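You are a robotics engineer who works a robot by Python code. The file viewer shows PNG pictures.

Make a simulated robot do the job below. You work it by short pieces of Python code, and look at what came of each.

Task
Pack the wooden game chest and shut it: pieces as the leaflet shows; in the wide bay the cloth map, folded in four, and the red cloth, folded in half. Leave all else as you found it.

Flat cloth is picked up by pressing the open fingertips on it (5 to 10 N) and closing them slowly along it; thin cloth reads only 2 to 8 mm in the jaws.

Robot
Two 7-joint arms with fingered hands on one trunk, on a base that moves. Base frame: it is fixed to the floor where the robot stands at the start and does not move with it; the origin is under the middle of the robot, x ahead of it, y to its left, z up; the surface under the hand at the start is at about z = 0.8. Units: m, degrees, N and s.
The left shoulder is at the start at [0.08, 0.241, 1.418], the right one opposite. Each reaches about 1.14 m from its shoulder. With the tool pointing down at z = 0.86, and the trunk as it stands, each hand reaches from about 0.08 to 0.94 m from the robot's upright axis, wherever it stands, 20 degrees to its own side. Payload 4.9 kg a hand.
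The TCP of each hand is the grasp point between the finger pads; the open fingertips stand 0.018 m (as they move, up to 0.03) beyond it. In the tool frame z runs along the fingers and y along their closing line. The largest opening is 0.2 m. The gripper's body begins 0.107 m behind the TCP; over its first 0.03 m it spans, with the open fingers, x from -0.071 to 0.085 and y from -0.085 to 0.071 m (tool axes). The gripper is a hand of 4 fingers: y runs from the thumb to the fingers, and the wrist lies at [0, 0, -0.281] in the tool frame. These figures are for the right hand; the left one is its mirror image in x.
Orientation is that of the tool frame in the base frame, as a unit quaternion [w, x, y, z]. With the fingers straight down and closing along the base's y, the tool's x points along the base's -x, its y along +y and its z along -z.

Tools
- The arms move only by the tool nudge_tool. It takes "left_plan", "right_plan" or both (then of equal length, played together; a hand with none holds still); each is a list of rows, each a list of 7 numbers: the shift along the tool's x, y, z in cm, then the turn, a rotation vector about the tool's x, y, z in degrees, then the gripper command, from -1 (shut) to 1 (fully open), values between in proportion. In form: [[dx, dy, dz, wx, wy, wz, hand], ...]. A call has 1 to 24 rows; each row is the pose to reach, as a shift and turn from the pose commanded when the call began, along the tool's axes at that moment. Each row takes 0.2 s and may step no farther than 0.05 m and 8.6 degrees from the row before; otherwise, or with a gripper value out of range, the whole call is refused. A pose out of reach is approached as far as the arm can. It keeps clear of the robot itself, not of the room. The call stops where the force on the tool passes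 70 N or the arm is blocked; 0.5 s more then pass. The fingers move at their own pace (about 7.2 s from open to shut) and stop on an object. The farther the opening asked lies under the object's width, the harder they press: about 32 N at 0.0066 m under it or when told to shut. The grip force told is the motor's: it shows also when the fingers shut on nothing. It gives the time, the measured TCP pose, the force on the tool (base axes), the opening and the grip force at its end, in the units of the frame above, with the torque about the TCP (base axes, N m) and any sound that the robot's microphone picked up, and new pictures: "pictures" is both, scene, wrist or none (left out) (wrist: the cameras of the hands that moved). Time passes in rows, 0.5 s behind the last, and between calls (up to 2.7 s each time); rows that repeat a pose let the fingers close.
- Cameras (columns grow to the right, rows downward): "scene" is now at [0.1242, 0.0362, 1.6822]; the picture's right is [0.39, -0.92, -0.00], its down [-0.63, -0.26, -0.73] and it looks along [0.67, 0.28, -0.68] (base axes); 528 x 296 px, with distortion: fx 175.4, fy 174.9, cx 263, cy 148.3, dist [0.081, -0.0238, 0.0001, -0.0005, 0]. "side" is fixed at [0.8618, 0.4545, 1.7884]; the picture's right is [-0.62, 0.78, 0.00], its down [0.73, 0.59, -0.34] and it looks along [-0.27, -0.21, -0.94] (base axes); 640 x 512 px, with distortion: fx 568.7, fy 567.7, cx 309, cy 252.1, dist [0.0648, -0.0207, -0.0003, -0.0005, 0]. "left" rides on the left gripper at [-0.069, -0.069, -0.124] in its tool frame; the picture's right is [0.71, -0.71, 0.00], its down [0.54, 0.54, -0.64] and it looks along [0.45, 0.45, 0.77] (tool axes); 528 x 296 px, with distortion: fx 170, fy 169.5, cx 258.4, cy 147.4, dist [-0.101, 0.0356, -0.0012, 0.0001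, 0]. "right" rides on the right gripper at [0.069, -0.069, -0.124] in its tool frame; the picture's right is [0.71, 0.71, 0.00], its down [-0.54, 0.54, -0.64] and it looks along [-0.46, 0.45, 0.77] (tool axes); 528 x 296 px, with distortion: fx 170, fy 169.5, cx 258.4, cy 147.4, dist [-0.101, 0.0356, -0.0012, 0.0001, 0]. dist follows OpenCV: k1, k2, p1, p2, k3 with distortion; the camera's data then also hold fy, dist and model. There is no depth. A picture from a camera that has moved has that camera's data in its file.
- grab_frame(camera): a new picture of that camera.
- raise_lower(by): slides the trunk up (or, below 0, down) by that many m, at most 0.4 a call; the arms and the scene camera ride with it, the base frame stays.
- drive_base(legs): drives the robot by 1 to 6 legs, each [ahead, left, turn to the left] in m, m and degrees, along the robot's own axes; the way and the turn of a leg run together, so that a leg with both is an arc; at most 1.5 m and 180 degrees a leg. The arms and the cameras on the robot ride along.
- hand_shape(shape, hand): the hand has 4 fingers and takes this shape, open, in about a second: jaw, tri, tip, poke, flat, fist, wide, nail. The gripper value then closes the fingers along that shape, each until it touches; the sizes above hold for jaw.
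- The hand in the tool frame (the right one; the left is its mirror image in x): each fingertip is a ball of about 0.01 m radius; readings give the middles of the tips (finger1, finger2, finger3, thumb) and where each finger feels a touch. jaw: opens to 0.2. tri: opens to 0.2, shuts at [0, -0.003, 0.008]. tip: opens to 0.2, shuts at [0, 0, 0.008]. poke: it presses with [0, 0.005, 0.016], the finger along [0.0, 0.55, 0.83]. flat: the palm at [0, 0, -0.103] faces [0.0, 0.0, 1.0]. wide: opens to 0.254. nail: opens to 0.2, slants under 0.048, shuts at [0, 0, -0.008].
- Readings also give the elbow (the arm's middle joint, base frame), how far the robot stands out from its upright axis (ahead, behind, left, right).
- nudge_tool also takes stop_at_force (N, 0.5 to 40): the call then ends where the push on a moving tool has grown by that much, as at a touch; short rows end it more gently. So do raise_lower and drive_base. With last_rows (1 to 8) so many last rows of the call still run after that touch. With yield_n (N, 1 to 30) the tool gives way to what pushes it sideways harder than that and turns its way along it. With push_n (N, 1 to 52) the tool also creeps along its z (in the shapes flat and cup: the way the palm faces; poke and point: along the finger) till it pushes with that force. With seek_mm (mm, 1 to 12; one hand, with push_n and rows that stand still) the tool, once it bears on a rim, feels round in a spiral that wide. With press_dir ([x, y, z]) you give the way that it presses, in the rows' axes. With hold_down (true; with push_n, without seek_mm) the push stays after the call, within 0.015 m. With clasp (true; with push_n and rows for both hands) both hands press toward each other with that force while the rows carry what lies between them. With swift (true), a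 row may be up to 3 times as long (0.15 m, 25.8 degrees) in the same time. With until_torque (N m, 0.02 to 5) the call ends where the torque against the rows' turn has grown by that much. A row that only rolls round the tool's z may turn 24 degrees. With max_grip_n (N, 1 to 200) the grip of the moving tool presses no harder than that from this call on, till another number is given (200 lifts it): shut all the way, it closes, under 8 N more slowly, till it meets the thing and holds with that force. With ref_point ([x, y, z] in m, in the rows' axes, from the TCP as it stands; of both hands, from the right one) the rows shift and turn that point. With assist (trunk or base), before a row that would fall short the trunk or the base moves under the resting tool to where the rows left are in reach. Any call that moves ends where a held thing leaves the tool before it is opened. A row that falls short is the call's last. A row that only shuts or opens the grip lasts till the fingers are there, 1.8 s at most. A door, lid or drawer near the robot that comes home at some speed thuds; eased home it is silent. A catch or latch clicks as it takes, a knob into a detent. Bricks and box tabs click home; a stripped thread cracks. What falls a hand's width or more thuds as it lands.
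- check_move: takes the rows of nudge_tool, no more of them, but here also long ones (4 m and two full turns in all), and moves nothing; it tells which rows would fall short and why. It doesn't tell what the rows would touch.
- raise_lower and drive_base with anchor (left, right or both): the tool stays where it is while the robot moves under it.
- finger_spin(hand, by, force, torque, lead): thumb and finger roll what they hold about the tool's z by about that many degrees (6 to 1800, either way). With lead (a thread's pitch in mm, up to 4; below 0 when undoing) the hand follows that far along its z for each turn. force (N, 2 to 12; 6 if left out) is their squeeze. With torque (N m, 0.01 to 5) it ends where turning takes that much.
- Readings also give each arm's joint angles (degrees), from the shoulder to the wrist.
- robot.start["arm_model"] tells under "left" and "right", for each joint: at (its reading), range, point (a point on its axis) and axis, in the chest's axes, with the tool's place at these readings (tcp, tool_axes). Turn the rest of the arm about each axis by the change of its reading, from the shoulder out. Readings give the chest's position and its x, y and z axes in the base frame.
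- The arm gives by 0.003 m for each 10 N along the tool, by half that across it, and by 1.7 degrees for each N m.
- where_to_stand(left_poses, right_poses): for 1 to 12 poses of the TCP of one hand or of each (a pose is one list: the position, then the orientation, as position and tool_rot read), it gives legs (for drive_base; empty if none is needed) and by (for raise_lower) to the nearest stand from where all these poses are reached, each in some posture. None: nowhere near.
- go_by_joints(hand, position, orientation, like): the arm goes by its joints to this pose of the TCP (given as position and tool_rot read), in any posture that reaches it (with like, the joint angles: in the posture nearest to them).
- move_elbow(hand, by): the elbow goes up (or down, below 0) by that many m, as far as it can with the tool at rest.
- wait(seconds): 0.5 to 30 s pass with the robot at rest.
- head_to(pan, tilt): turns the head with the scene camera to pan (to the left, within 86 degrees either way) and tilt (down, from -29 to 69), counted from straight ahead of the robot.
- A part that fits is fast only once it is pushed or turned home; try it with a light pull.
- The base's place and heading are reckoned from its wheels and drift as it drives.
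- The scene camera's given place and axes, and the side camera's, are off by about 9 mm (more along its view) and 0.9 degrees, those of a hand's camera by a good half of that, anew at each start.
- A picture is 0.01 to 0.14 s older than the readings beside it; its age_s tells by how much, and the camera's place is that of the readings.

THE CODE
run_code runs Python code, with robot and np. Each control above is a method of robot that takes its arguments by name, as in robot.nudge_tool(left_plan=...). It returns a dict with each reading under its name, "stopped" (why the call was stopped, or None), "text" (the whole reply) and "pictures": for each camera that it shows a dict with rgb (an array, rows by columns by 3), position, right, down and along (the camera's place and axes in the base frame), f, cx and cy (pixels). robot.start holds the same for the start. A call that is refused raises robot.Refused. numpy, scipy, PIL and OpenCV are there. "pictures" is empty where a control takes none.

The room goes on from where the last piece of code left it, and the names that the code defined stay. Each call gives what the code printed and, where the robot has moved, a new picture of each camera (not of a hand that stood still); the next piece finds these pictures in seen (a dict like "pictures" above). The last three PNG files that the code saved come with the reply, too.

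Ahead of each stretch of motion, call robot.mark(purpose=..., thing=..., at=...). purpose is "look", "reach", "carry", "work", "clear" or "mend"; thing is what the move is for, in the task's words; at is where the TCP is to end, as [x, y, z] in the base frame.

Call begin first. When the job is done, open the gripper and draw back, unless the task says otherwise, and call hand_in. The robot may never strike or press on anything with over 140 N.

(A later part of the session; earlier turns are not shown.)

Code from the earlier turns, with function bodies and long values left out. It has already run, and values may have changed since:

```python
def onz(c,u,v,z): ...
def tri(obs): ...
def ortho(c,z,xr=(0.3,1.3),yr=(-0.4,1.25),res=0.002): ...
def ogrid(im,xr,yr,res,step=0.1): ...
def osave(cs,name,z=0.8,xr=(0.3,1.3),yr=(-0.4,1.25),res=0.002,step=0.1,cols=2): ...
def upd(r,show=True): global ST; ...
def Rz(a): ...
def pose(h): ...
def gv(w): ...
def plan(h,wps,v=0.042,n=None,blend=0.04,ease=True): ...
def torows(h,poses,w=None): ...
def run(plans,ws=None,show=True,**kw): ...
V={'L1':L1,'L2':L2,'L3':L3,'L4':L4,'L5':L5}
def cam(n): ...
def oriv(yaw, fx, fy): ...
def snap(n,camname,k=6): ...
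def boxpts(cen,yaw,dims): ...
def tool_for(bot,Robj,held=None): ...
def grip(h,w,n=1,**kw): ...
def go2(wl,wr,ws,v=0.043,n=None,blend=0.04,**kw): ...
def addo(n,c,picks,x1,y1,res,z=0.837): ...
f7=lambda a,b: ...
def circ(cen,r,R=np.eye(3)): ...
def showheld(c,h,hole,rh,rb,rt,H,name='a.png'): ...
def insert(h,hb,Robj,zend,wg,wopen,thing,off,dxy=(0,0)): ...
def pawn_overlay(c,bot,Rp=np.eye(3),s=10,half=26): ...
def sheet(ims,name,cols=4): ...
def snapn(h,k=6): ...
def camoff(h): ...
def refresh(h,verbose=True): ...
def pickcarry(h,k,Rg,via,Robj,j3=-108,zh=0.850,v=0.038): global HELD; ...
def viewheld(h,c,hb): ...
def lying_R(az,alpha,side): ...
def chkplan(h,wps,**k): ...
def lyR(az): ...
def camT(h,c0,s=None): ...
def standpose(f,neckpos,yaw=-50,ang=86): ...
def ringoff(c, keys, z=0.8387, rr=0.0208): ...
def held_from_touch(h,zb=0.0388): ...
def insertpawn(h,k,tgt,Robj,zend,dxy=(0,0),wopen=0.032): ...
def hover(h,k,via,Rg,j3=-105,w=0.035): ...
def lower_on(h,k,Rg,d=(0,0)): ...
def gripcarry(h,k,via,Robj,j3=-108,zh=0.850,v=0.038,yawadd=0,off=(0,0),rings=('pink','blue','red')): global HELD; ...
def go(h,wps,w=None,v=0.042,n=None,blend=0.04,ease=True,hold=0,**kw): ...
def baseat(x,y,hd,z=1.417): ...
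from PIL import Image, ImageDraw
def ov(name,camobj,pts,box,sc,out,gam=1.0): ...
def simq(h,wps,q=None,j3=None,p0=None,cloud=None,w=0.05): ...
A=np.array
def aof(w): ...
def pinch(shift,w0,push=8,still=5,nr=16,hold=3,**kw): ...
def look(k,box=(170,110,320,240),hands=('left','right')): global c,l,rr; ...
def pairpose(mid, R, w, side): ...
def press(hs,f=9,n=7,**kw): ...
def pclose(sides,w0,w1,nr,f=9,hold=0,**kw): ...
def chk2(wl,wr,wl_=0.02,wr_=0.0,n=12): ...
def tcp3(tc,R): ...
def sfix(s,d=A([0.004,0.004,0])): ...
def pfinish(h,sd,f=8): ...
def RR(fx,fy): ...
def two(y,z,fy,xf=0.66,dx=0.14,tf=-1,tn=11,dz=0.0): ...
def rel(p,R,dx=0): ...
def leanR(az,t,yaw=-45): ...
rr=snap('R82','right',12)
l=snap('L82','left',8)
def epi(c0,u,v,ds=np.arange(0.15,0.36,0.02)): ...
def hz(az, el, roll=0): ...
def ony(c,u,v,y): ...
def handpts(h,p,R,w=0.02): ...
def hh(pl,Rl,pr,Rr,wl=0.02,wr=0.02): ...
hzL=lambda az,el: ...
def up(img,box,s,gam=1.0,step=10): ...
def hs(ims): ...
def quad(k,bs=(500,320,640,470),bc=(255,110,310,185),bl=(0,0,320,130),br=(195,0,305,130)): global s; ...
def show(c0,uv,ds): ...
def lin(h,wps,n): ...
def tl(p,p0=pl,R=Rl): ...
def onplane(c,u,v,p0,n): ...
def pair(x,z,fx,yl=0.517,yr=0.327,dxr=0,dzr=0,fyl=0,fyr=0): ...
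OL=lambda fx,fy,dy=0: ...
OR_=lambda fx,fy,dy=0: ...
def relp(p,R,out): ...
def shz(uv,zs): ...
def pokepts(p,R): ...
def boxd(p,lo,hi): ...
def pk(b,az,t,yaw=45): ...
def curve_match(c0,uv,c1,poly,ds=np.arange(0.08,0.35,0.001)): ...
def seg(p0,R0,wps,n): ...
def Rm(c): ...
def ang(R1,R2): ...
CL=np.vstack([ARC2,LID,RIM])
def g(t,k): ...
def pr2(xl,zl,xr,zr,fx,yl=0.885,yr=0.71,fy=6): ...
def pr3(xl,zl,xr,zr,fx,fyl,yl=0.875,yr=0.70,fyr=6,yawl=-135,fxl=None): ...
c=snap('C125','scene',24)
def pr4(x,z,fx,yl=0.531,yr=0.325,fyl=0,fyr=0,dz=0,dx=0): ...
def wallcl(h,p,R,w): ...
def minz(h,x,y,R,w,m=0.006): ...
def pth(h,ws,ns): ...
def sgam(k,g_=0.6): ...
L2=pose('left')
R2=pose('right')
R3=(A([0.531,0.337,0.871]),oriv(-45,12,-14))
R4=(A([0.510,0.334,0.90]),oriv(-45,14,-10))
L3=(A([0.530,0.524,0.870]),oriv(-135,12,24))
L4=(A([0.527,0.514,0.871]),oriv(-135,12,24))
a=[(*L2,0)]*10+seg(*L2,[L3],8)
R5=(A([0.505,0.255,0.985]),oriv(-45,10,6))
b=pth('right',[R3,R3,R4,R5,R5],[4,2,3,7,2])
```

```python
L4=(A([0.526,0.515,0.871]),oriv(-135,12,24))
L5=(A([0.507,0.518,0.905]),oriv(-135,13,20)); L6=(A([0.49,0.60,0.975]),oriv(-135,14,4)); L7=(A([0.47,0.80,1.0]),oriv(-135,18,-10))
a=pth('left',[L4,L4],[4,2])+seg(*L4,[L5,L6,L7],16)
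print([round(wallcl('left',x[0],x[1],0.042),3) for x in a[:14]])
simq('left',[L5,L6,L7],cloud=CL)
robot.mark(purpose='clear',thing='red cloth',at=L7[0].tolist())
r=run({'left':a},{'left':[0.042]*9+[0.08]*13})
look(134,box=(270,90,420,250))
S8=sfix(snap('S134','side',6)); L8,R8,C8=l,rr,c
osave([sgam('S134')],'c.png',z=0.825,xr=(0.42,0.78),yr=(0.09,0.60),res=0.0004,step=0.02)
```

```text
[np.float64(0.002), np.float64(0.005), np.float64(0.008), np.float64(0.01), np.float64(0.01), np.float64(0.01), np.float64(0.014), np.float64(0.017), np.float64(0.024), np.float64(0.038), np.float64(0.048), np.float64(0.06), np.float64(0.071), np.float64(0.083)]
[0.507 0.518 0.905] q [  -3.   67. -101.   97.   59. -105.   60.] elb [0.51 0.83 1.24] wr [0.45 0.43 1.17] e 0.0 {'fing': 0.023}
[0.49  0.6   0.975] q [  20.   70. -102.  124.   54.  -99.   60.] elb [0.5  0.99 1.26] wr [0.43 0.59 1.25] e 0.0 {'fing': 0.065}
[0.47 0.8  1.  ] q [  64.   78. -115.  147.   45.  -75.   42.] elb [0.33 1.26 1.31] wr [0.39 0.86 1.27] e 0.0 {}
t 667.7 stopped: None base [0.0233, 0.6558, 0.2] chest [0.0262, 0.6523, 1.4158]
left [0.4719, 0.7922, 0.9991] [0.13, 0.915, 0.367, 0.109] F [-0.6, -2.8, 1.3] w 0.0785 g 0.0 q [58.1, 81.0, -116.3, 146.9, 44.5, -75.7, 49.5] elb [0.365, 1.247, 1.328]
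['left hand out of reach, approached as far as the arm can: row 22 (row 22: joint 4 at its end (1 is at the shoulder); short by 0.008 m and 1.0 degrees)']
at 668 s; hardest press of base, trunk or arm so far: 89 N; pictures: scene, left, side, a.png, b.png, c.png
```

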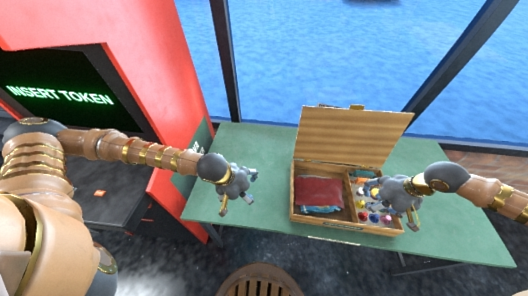

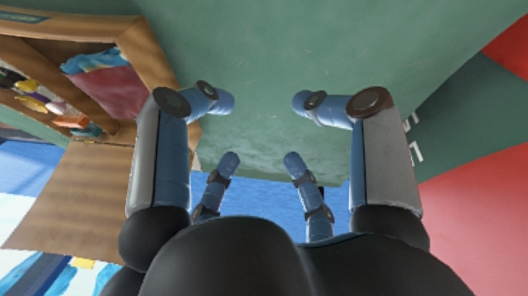

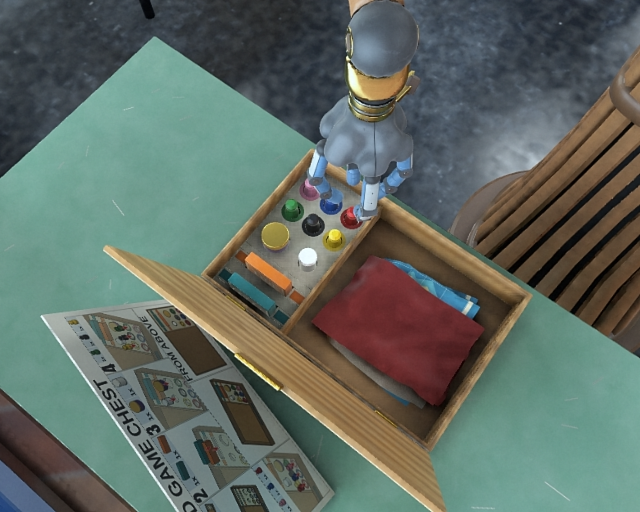

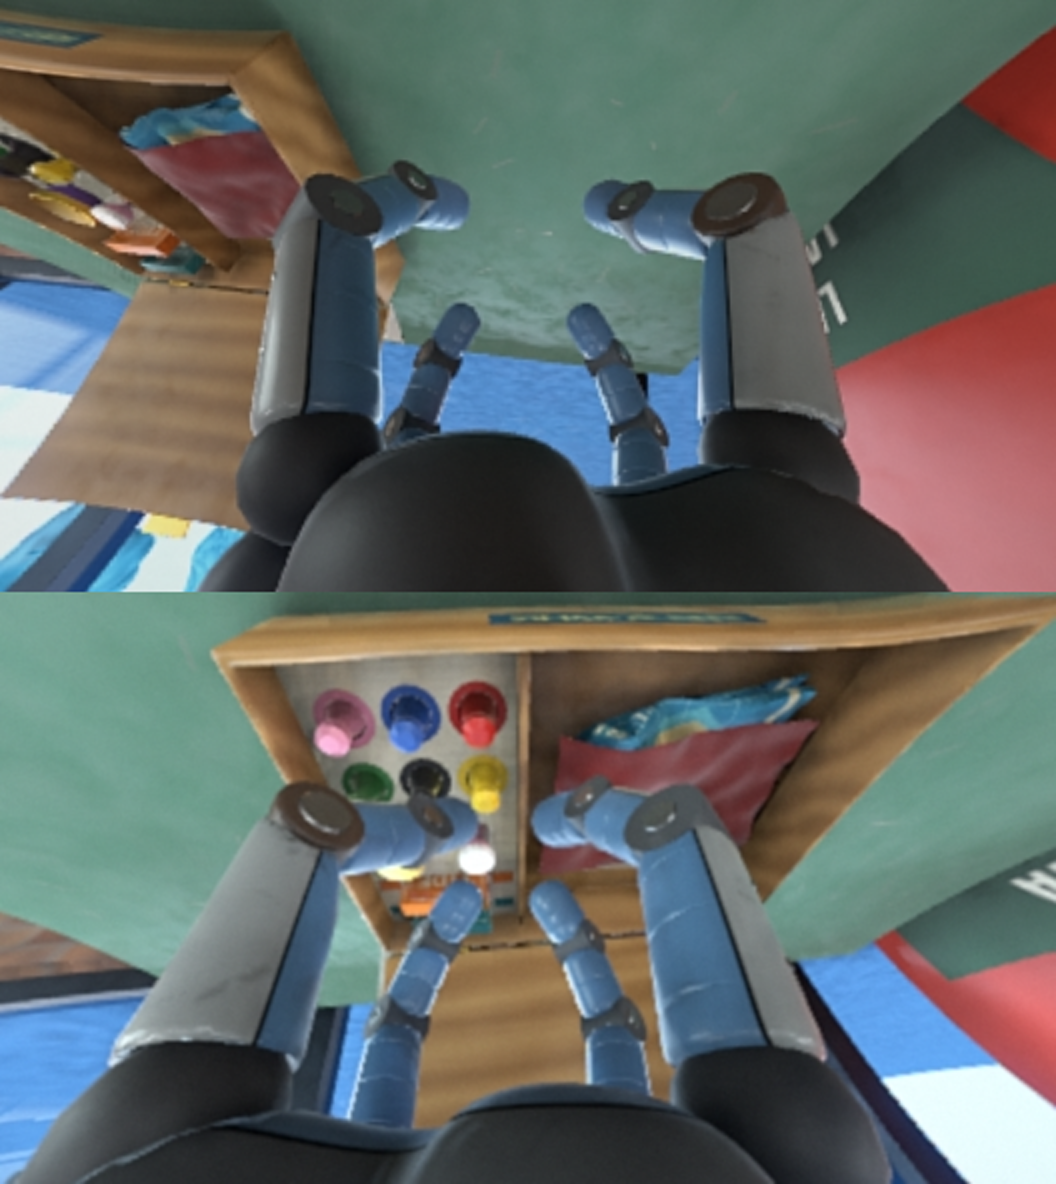

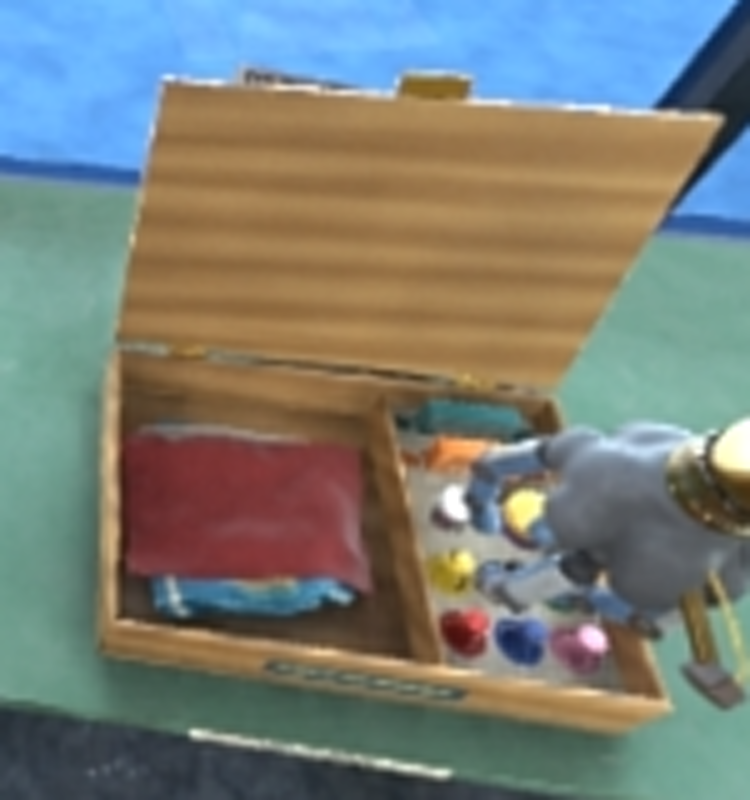

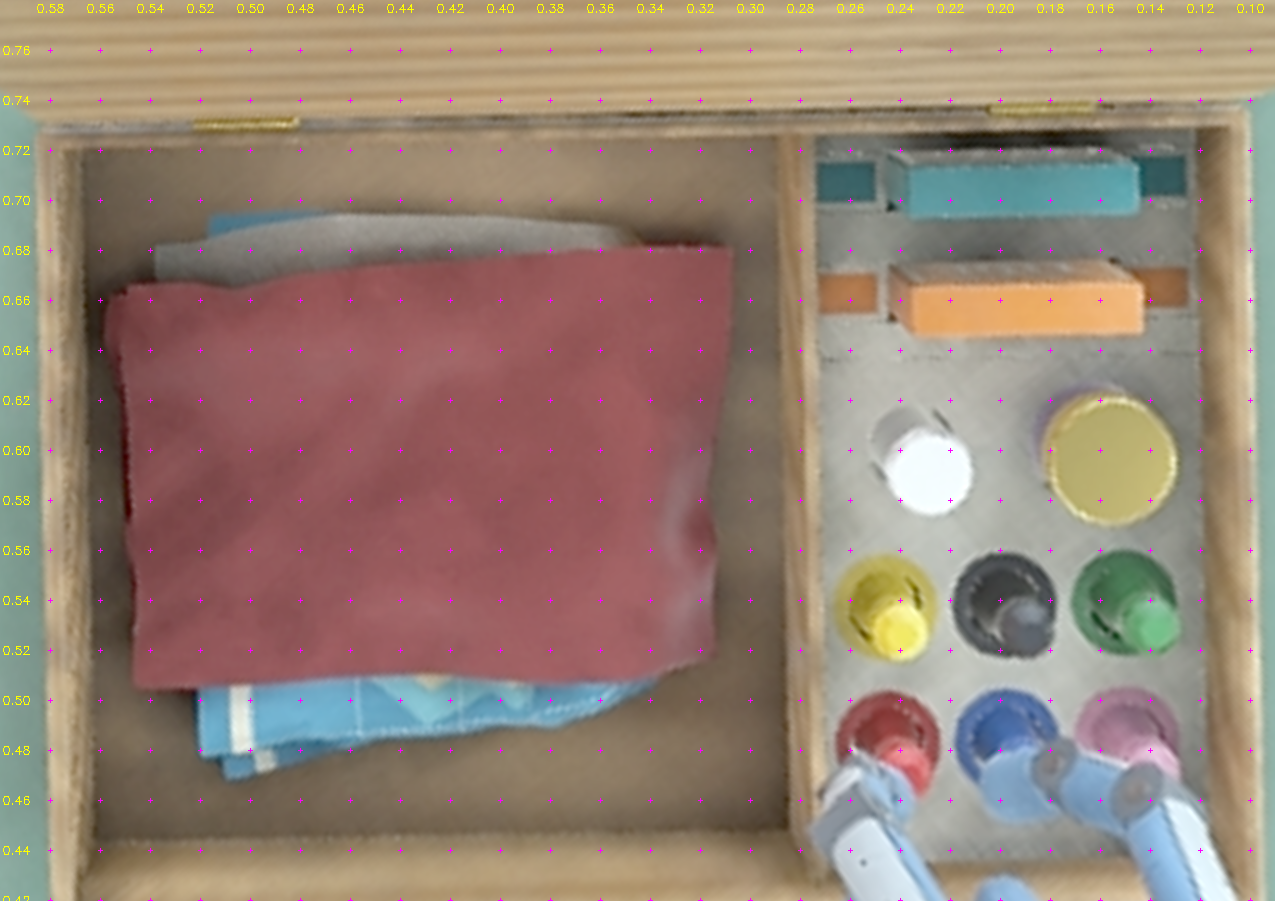

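```python
c=snap('C135','scene',12); l=snap('L135','left',8); S8=sfix(snap('S135','side',8)); rr=snap('R135','right',6); L8,R8,C8=l,rr,c
Image.fromarray(up(V['S135']['rgb'],(215,335,305,410),14,0.8,5)).save('m1.png')
Image.fromarray(hs([up(V['C135']['rgb'],(335,95,380,125),16,1.0,5),up(V['L135']['rgb'],(60,245,110,280),14,1.0,5)])).save('m2.png')
Image.fromarray(hs([up(V['S135']['rgb'],(90,230,150,290),10,0.8,5),up(V['S135']['rgb'],(400,420,470,512),8,0.8,5)])).save('m3.png')
```

```text
at 668 s; hardest press of base, trunk or arm so far: 89 N; pictures: m2.png, t.png, m3.png
```

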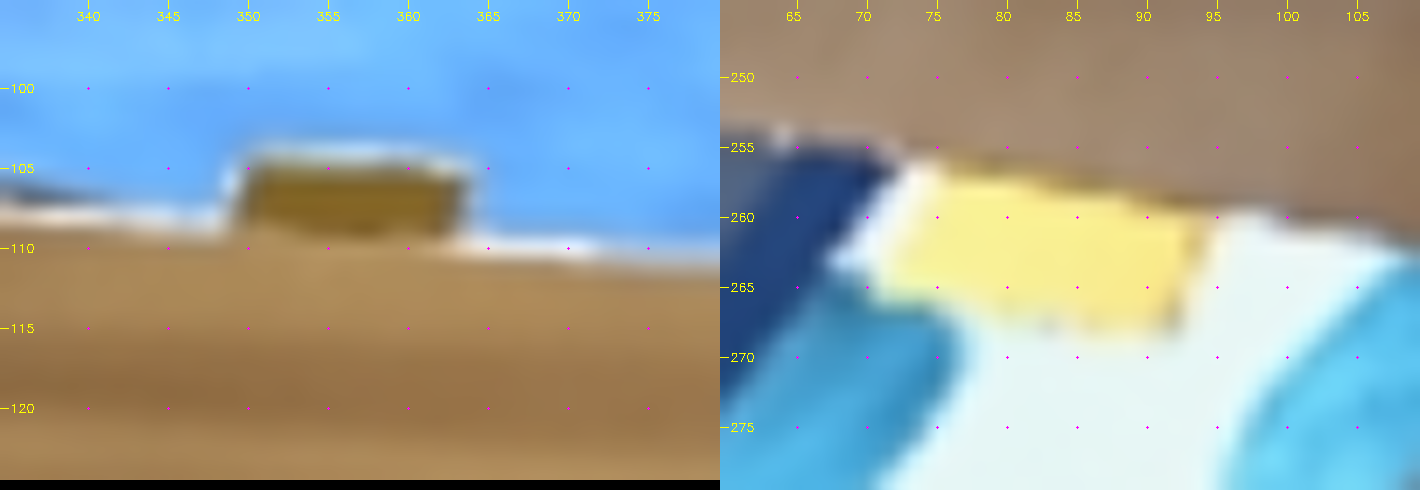

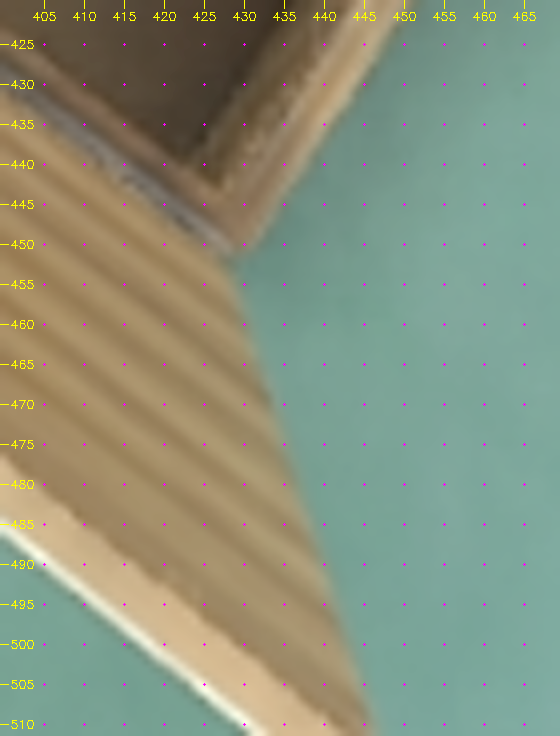

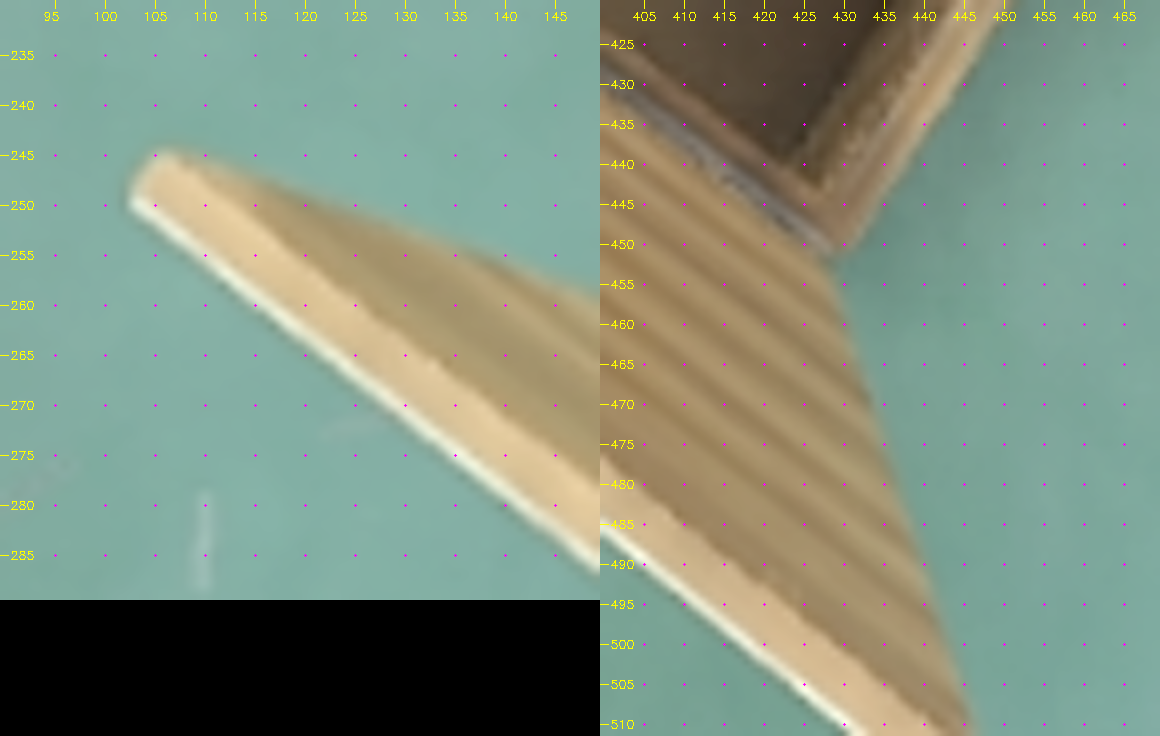

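```python
im=up(V['S135']['rgb'],(215,335,305,410),14,0.8,5); Image.fromarray(im).save('m4.png')
print('tab top right(-y)',tri([(C8,363.5,105.3),(L8,70.5,265.5)]))
print('tab top left(+y)',tri([(C8,349.8,104.6),(L8,92.3,268.7)]))
print('tab base right',tri([(C8,363,109.8),(L8,75,256.3)]))
print('tab base left',tri([(C8,349.5,109),(L8,94.5,259.5)]))
print('lid corner right inner',tri([(C8,414,113),(S8,106,244.5),(L8,1,247.5)]))
for u,v in [(236,353),(241,352),(283,385),(279,391)]: print(onz(S8,u,v,1.205))
print(onz(S8,106,244.5,1.185),onz(S8,102.5,250,1.183))
```

```text
tab top right(-y) (array([0.82774859, 0.32097355, 1.20033705]), [array([-0.2, -0.2]), array([-0.4, -0.2])])
tab top left(+y) (array([0.82885215, 0.3771203 , 1.19968576]), [array([-0.5, -0.5]), array([-1. , -0.5])])
tab base right (array([0.82446333, 0.3167568 , 1.1813493 ]), [array([-0.5, -0.5]), array([-1.1, -0.6])])
tab base left (array([0.82391804, 0.37235931, 1.18096405]), [array([-0.6, -0.5]), array([-1.2, -0.7])])
lid corner right inner (array([0.82433391, 0.1207635 , 1.18009747]), [array([-1.3,  0.1]), array([-2. ,  0.7]), array([-4.3,  1. ])])
[0.82548223 0.32388357 1.205     ]
[0.8215432 0.3272037 1.205    ]
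[0.82026806 0.38182447 1.205     ]
[0.82725691 0.38243126 1.205     ]
[0.82261163 0.12457704 1.185     ] [0.82958965 0.12525339 1.183     ]
at 668 s; hardest press of base, trunk or arm so far: 89 N; pictures: t.png, m4.png
```

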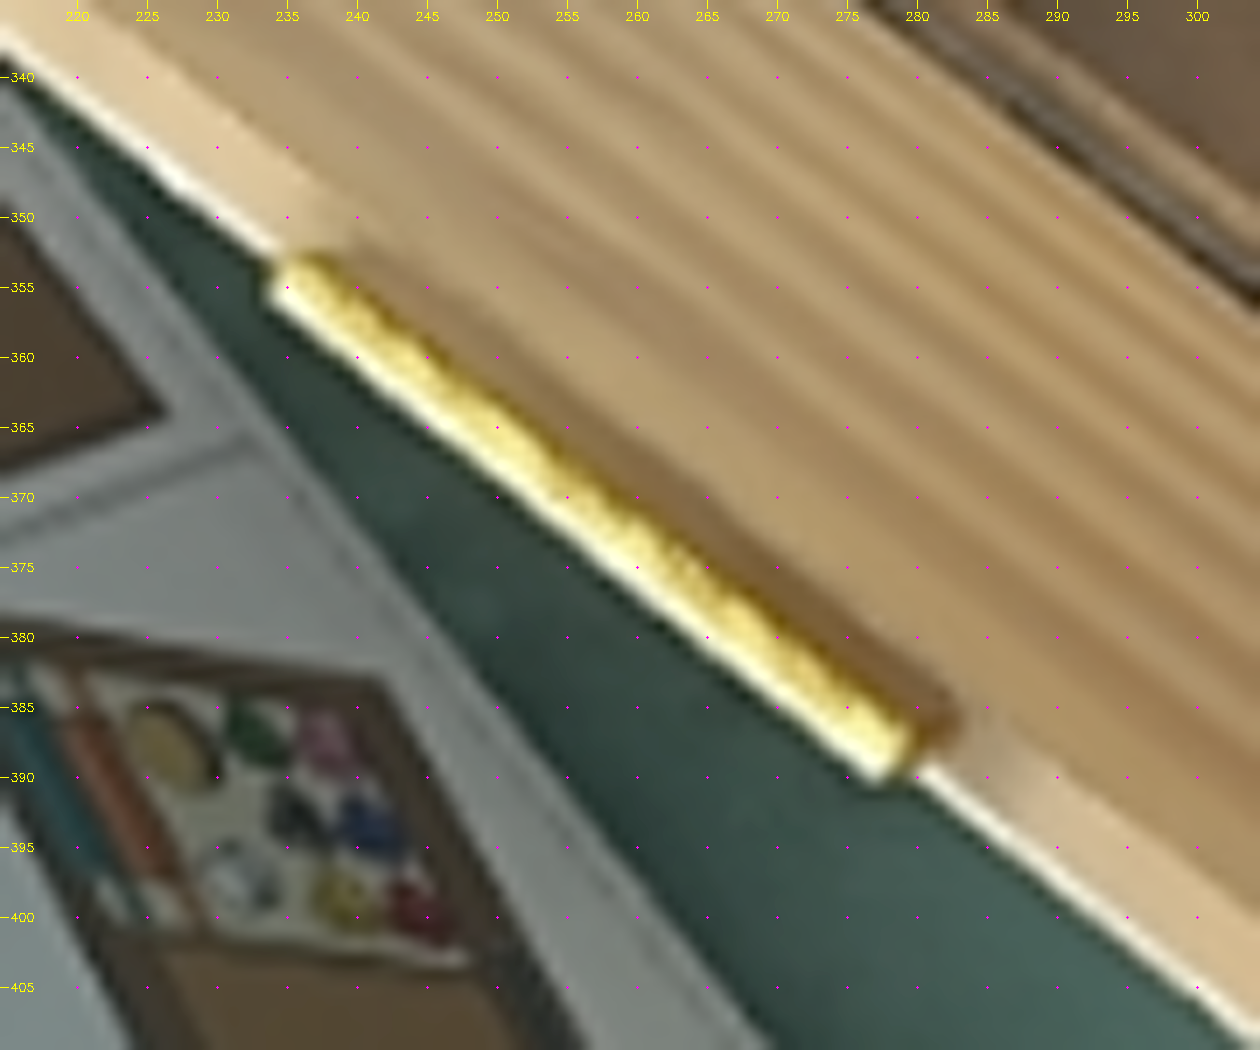

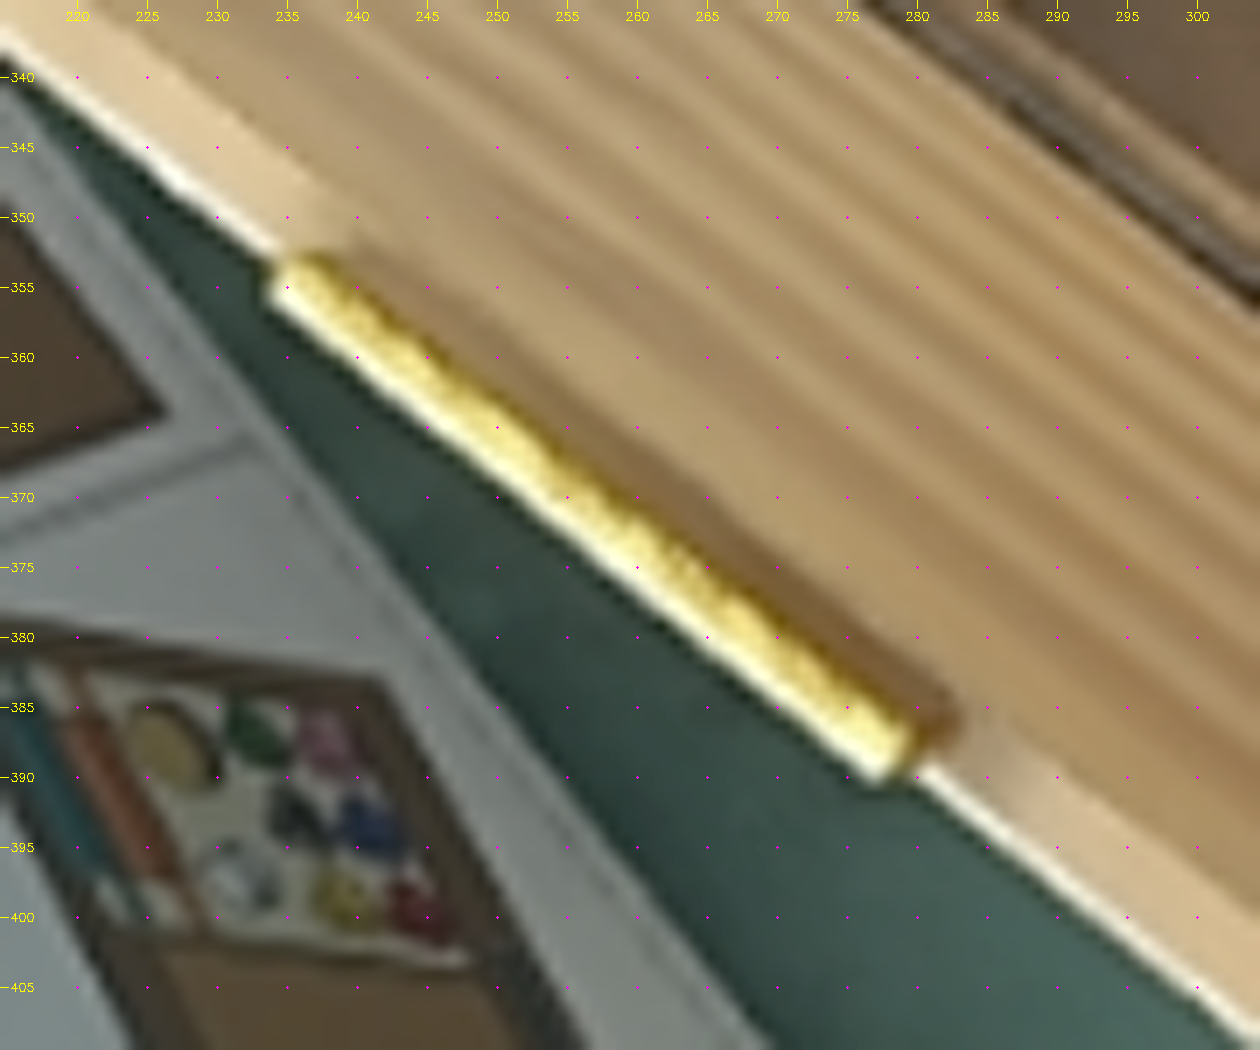

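```python
ims=[]
for k in ['R121','R135','L132','L121']:
    ims.append(ogrid(ortho(cam(k),0.879,(0.40,0.47),(0.26,0.46),0.0002),(0.40,0.47),(0.26,0.46),0.0002,0.01))
Image.fromarray(np.vstack(ims)).save('m5.png')
for k in ['R121','R135','L132','L121']: print(k,np.round(cam(k)['position'],3))
```

```text
R121 [0.427 0.324 1.29 ]
R135 [0.395 0.248 1.088]
L132 [0.419 0.531 0.998]
L121 [0.421 0.514 1.3  ]
at 668 s; hardest press of base, trunk or arm so far: 89 N; pictures: m5.png
```

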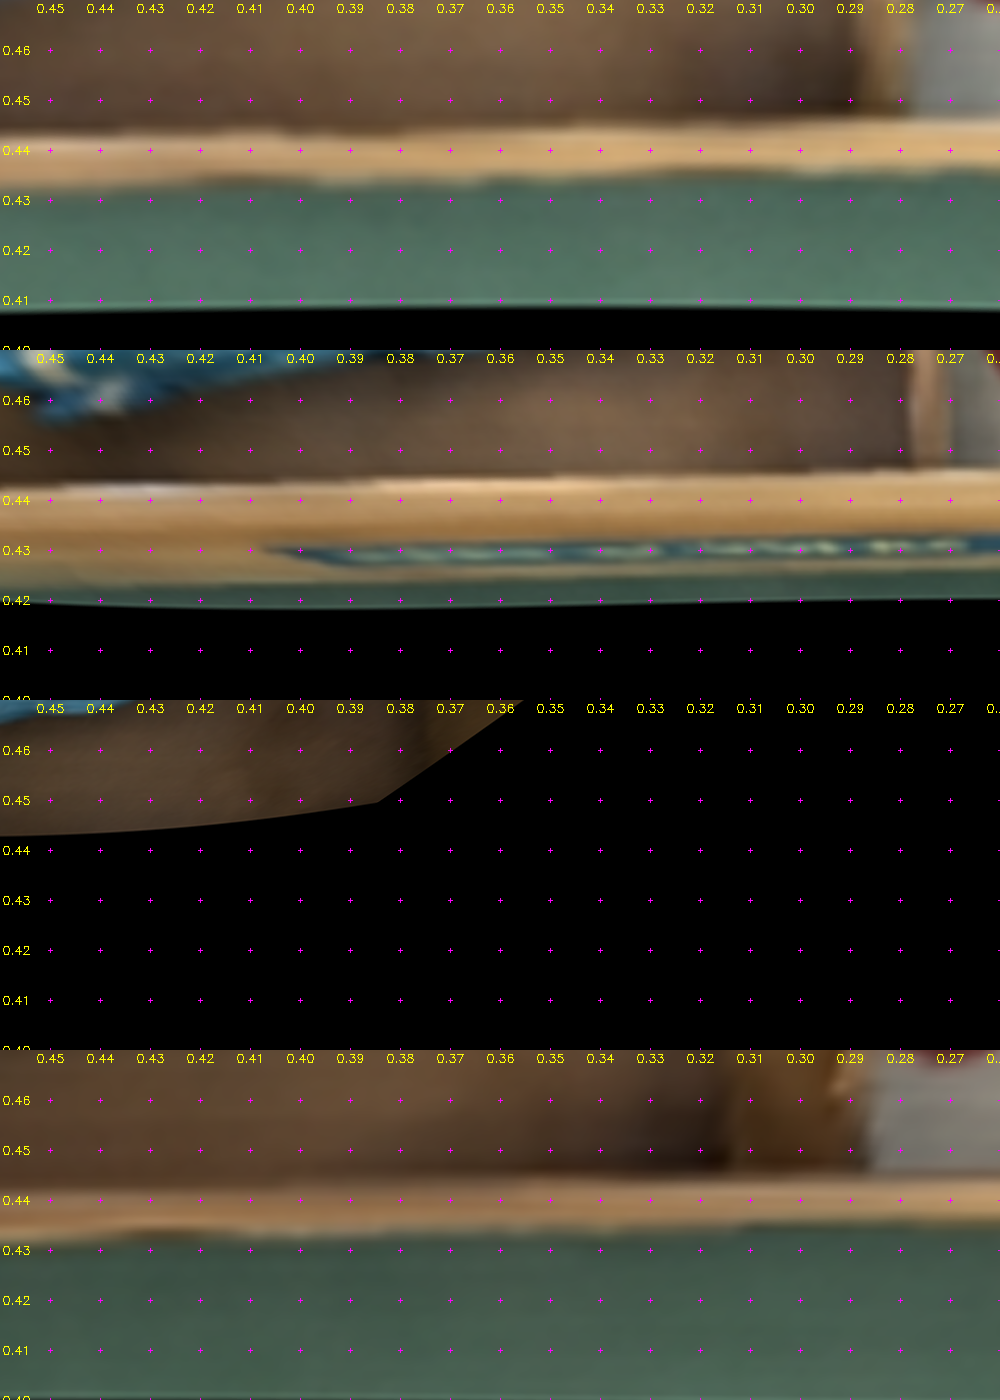

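```python
HG=A([0.7465,0.348,0.879]); RC=Rz(0.9)
def lidpose(th,rho,phi,w,dn=None):
    t=np.radians(th); f=np.radians(phi); a_=(w/2+0.01)/np.sqrt(2)
    u=A([-np.cos(t),0,np.sin(t)]); n=A([np.sin(t),0,np.cos(t)])
    zt=A([np.cos(f),0,-np.sin(f)]); e=A([np.sin(f),0,np.cos(f)])
    if dn is None: dn=-0.010 if rho<0.316 else -0.008
    near=rho*u+dn*n
    p=near+a_*e-0.009*zt
    return HG+RC@p, RC@oriv(-45,90-phi,0)
def lidclear(th,p,R,w):
    t=np.radians(th); u=RC@A([-np.cos(t),0,np.sin(t)]); n=RC@A([np.sin(t),0,np.cos(t)]); yv=RC@A([0,1.,0])
    out=[]
    for a_,ra in handpts('right',p,R,w):
        q_=A([(a_-HG)@u,(a_-HG)@yv,(a_-HG)@n])
        out.append(min(boxd(q_,[0,-0.232,0],[0.312,0.232,0.008]),boxd(q_,[0.312,-0.03,0.002],[0.332,0.03,0.006]))-ra)
    return np.round(np.sort(out)[:6],3)
phi_of=lambda th: np.interp(th,[0,20,60,104],[40,45,62,80])
rho_of=lambda th: np.interp(th,[0,12,30,60,104],[0.325,0.324,0.312,0.298,0.282])
WI=0.06; WC=0.044
PRE=lidpose(104,0.340,80,WI,-0.0215); INS=lidpose(104,0.282,80,WI,-0.0215)
print(PRE[0],INS[0],lidclear(104,*PRE,WI),lidclear(104,*INS,WI))
arc=[lidpose(th,rho_of(th),phi_of(th),WC) for th in (96,85,75,60,45,30,20,12,6,0)]
for th,P_ in zip((96,85,75,60,45,30,20,12,6,0),arc): print(th,P_[0].round(3),lidclear(th,*P_,WC),round(wallcl('right',*P_,WC),3))
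APP=[(A([0.62,0.31,1.16]),oriv(-45,12,2)),(A([0.76,0.345,1.245]),PRE[1]),PRE]
q=simq('right',APP+[INS]+arc)
ps=plan('right',APP,n=16); print([float(lidclear(104,x[0],x[1],WI)[0]) for x in ps])
print(robot.check_move(right_plan=torows('right',[(p,R,0) for p,R in APP+[INS]+arc],WC))['text'])
```

```text
[0.83417301 0.34937728 1.22787665] [0.82014327 0.34915688 1.1715995 ] [0.016 0.016 0.03  0.03  0.043 0.043] [0.01  0.01  0.012 0.012 0.024 0.024]
96 [0.786 0.349 1.177] [-0.    -0.     0.013  0.013  0.022  0.022] 0.277
85 [0.73  0.348 1.181] [-0.    -0.     0.014  0.014  0.02   0.02 ] 0.279
75 [0.679 0.347 1.176] [-0.001 -0.001  0.016  0.016  0.018  0.018] 0.28
60 [0.605 0.346 1.151] [-0.001 -0.001  0.016  0.016  0.016  0.016] 0.254
45 [0.537 0.345 1.108] [-0.002 -0.002  0.016  0.016  0.016  0.016] 0.21
30 [0.483 0.344 1.048] [-0.002 -0.002  0.013  0.013  0.015  0.015] 0.14
20 [0.454 0.343 1.003] [-0.002 -0.002  0.012  0.012  0.015  0.015] 0.093
12 [0.437 0.343 0.961] [-0.003 -0.003  0.013  0.013  0.014  0.014] 0.051
6 [0.431 0.343 0.928] [-0.003 -0.003  0.012  0.012  0.013  0.013] 0.019
0 [0.429 0.343 0.894] [-0.003 -0.003  0.01   0.01   0.013  0.013] 0.002
[0.62 0.31 1.16] q [ 72. 100. -93. 125.  87. -74.  10.] elb [0.27 0.   1.49] wr [0.55 0.31 1.44] e 0.0 
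[0.76  0.345 1.245] q [ 54. 104. -89. 100.  96. -81.   0.] elb [0.39 0.08 1.52] wr [0.7  0.35 1.52] e 0.0 
[0.834 0.349 1.228] q [ 46. 102. -92.  85.  95. -81.  -6.] elb [0.43 0.12 1.5 ] wr [0.78 0.35 1.51] e 0.0 
[0.82  0.349 1.172] q [ 47.  98. -95.  90.  91. -78.  -4.] elb [0.43 0.11 1.48] wr [0.76 0.35 1.45] e 0.0 
[0.786 0.349 1.177] q [ 53.  99. -94.  99.  88. -75.   2.] elb [0.4  0.08 1.49] wr [0.71 0.35 1.45] e 0.0 
[0.73  0.348 1.181] q [ 60. 100. -93. 113.  83. -73.  10.] elb [0.35 0.05 1.49] wr [0.64 0.35 1.45] e 0.0 
[0.679 0.347 1.176] q [ 66. 100. -93. 125.  77. -71.  17.] elb [0.32 0.02 1.49] wr [0.57 0.35 1.44] e 0.0 
[0.605 0.346 1.151] q [ 74.  97. -96. 140.  63. -70.  27.] elb [ 0.26 -0.01  1.47] wr [0.47 0.35 1.4 ] e 0.0 
[0.537 0.345 1.108] q [  81.   28.  -76.  147.   31. -115.  -22.] elb [0.17 0.2  1.03] wr [0.41 0.34 1.34] e 2.913 
[0.483 0.344 1.048] q [ 107.  -39.  -63.  147.   -0. -107. -104.] elb [0.21 0.66 1.06] wr [0.35 0.31 1.23] e 6.442 
[0.454 0.343 1.003] q [ 107.  -54.  -38.  147.   18.  -97. -127.] elb [0.22 0.73 1.12] wr [0.27 0.32 1.15] e 5.131 
[0.437 0.343 0.961] q [ 107.  -58.  -29.  147.   25.  -94. -135.] elb [0.22 0.75 1.15] wr [0.23 0.34 1.13] e 2.248 
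[0.431 0.343 0.928] q [ 106.  -59.  -25.  146.   27.  -92. -138.] elb [0.22 0.76 1.16] wr [0.21 0.34 1.11] e 0.0 
[0.429 0.343 0.894] q [ 106.  -58.  -22.  141.   32.  -89. -141.] elb [0.21 0.75 1.15] wr [0.21 0.34 1.07] e 0.0 
[0.205, 0.196, 0.186, 0.176, 0.166, 0.156, 0.144, 0.128, 0.106, 0.086, 0.067, 0.053, 0.035, 0.023, 0.024, 0.016]
right hand would fall short: row 9, 10, 11, 12, 13, 14 (row 9: joint 4 at its end (1 is at the shoulder); short by 0.034 m and 3.0 degrees; another posture of the arm reaches the last pose; with assist the robot looks for a place from which the rows are in reach)
right fingertips at the last pose, as now bent (base frame): [[0.421, 0.366, 0.872], [0.449, 0.366, 0.906], [0.45, 0.323, 0.906], [0.421, 0.322, 0.872]]
at 668 s; hardest press of base, trunk or arm so far: 89 N; pictures: scene, side
```

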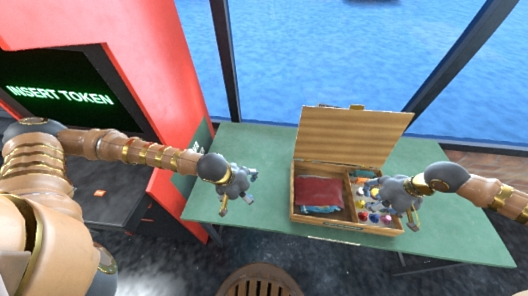

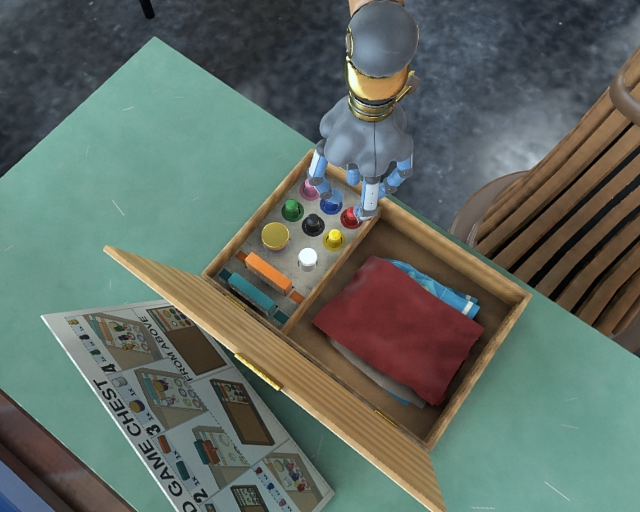

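```python
phi_of=lambda th: np.interp(th,[0,20,60,104],[40,46,62,77])
PRE=lidpose(104,0.338,77,WI,-0.021); INS=lidpose(104,0.280,77,WI,-0.021)
print(lidclear(104,*PRE,WI),lidclear(104,*INS,WI))
ths=(96,85,75,60,45,30,20,12,6,0)
arc=[lidpose(th,rho_of(th),phi_of(th),WC) for th in ths]
for dx in (0.12,0.15):
    print('back',dx)
    sh=lambda P_:(P_[0]+A([dx,0,0]),P_[1])
    APP=[(A([0.56,0.31,1.16]),oriv(-45,12,2)),(A([0.76,0.345,1.245]),PRE[1]),PRE]
    q=simq('right',[sh(x) for x in APP+[INS]+arc])
    print(robot.check_move(right_plan=torows('right',[(*sh(x),0) for x in APP+[INS]+arc],WC))['text'][:250])
```

```text
[0.015 0.015 0.03  0.03  0.042 0.042] [0.009 0.009 0.011 0.011 0.022 0.022]
back 0.12
[0.68 0.31 1.16] q [ 66.  99. -93. 116.  88. -74.   5.] elb [0.31 0.02 1.48] wr [0.61 0.31 1.44] e 0.0 
[0.88  0.345 1.245] q [ 43. 101. -91.  78.  94. -80. -10.] elb [0.45 0.14 1.5 ] wr [0.81 0.35 1.52] e 0.0 
[0.953 0.349 1.227] q [ 32.  99. -93.  58.  93. -80. -20.] elb [0.49 0.21 1.48] wr [0.88 0.35 1.5 ] e 0.0 
[0.939 0.349 1.171] q [ 35.  95. -95.  64.  90. -76. -16.] elb [0.49 0.19 1.46] wr [0.87 0.35 1.45] e 0.0 
[0.906 0.349 1.178] q [ 41.  97. -95.  76.  88. -74.  -9.] elb [0.46 0.15 1.47] wr [0.82 0.35 1.45] e 0.0 
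[0.85  0.348 1.182] q [ 49.  98. -94.  93.  84. -71.  -0.] elb [0.42 0.1  1.48] wr [0.75 0.35 1.45] e 0.0 
[0.798 0.347 1.176] q [ 56.  98. -95. 106.  78. -69.   8.] elb [0.38 0.07 1.48] wr [0.68 0.35 1.44] e 0.0 
[0.725 0.346 1.151] q [ 64.  96. -97. 122.  66. -67.  19.] elb [0.33 0.03 1.46] wr [0.59 0.35 1.4 ] e 0.0 
[0.658 0.345 1.108] q [  71.   91. -103.  135.   49.  -67.   28.] elb [ 0.28 -0.    1.41] wr [0.49 0.35 1.34] e 0.0 
[0.603 0.344 1.048] q [  78.   83. -115.  142.   26.  -68.   32.] elb [ 0.22 -0.01  1.34] wr [0.42 0.35 1.26] e 0.0 
[0.574 0.343 1.003] q [  84.   77. -125.  143.   10.  -67.   33.] elb [ 0.18 -0.01  1.29] wr [0.37 0.35 1.2 ] e 0.0 
[0.557 0.343 0.961] q [  87.   73. -133.  141.   -1.  -64.   34.] elb [ 0.15 -0.01  1.26] wr [0.35 0.34 1.15] e 0.0 
[0.551 0.343 0.928] q [  89.   70. -138.  138.   -9.  -61.   35.] elb [0.13 0.   1.23] wr [0.33 0.34 1.11] e 0.0 
[0.549 0.343 0.894] q [  91.   66. -142.  133.  -16.  -58.   37.] elb [0.12 0.01 1.21] wr [0.33 0.34 1.07] e 0.0 
every row is in reach
right fingertips at the last pose, as now bent (base frame): [[0.541, 0.366, 0.873], [0.569, 0.366, 0.906], [0.57, 0.322, 0.906], [0.541, 0.322, 0.872]]
back 0.15
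[0.71 0.31 1.16] q [ 63.  98. -94. 111.  88. -74.   3.] elb [0.33 0.03 1.48] wr [0.64 0.31 1.44] e 0.0 
[0.91  0.345 1.245] q [ 39. 101. -92.  70.  94. -81. -14.] elb [0.47 0.17 1.5 ] wr [0.84 0.35 1.52] e 0.0 
[0.983 0.349 1.227] q [ 27.  98. -93.  47.  93. -81. -25.] elb [0.51 0.25 1.47] wr [0.91 0.35 1.5 ] e 0.0 
[0.969 0.349 1.171] q [ 30.  95. -95.  54.  91. -77. -21.] elb [0.51 0.22 1.45] wr [0.9  0.35 1.45] e 0.0 
[0.936 0.349 1.178] q [ 37.  96. -95.  69.  89. -74. -13.] elb [0.48 0.17 1.46] wr [0.85 0.35 1.45] e 0.0 
[0.88  0.348 1.182] q [ 46.  97. -95.  86.  85. -71.  -3.] elb [0.44 0.12 1.47] wr [0.78 0.35 1.45] e 0.0 
[0.828 0.347 1.176] q [ 53.  98. -95. 100.  79. -68.   5.] elb [0.4  0.08 1.47] wr [0.71 0.35 1.44] e 0.0 
[0.755 0.346 1.151] q [ 62.  96. -97. 117.  68. -66.  16.] elb [0.35 0.04 1.46] wr [0.62 0.35 1.4 ] e 0.0 
[0.688 0.345 1.108] q [  69.   91. -102.  131.   50.  -66.   26.] elb [0.3  0.01 1.42] wr [0.52 0.35 1.34] e 0.0 
[0.633 0.344 1.048] q [  76.   83. -113.  138.   28.  -67.   32.] elb [ 0.24 -0.01  1.34] wr [0.45 0.35 1.26] e 0.0 
[0.604 0.343 1.003] q [  81.   77. -122.  140.   13.  -66.   33.] elb [ 0.2  -0.01  1.29] wr [0.4  0.35 1.2 ] e 0.0 
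[0.587 0.343 0.961] q [  84.   72. -130.  138.    2.  -64.   34.] elb [ 0.17 -0.    1.26] wr [0.38 0.34 1.15] e 0.0 
[0.581 0.343 0.928] q [  86.   69. -134.  135.   -6.  -61.   35.] elb [0.15 0.01 1.23] wr [0.36 0.34 1.11] e 0.0 
[0.579 0.343 0.894] q [  88.   66. -138.  131.  -13.  -58.   36.] elb [0.14 0.02 1.2 ] wr [0.36 0.34 1.07] e 0.0 
every row is in reach
right fingertips at the last pose, as now bent (base frame): [[0.571, 0.366, 0.873], [0.599, 0.366, 0.906], [0.6, 0.322, 0.906], [0.571, 0.322, 0.872]]
at 668 s; hardest press of base, trunk or arm so far: 89 N; pictures: scene, side
```

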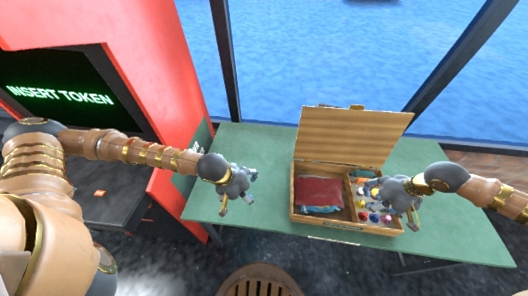

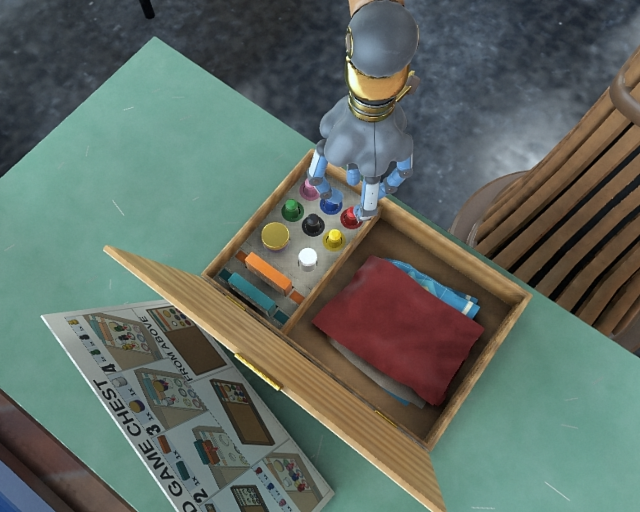

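```python
robot.mark(purpose='reach',thing='lid of the wooden game chest',at=(pose('right')[0]+A([-0.135,0,0])).tolist())
r=robot.drive_base(legs=[[-0.135,0,0]]); upd(r,True)
look(136,box=(250,70,400,220),hands=('right',))
ims=[]
for k in ['R135','R136']:
    ims.append(ogrid(ortho(cam(k),0.879,(0.40,0.50),(0.08,0.36),0.00025),(0.40,0.50),(0.08,0.36),0.00025,0.01))
Image.fromarray(np.vstack(ims)).save('m5.png')
```

```text
t 669.6 stopped: None base [-0.11, 0.6501, 0.2] chest [-0.1064, 0.6524, 1.4159]
left [0.3402, 0.7912, 0.9993] [0.13, 0.915, 0.366, 0.11] F [-1.0, -1.8, 1.2] w 0.0785 g 0.1 q [58.0, 81.0, -116.3, 146.9, 44.5, -75.8, 49.5] elb [0.236, 1.246, 1.328]
right [0.3726, 0.2538, 0.985] [0.06, 0.377, 0.921, 0.081] F [0.0, -0.7, -0.4] w 0.042 g 0.1 q [88.1, 88.2, -113.2, 131.9, 69.2, -63.1, 2.2] elb [0.022, -0.033, 1.385]
at 670 s; hardest press of base, trunk or arm so far: 89 N; pictures: scene, right, left, side, a.png, b.png, m5.png
```

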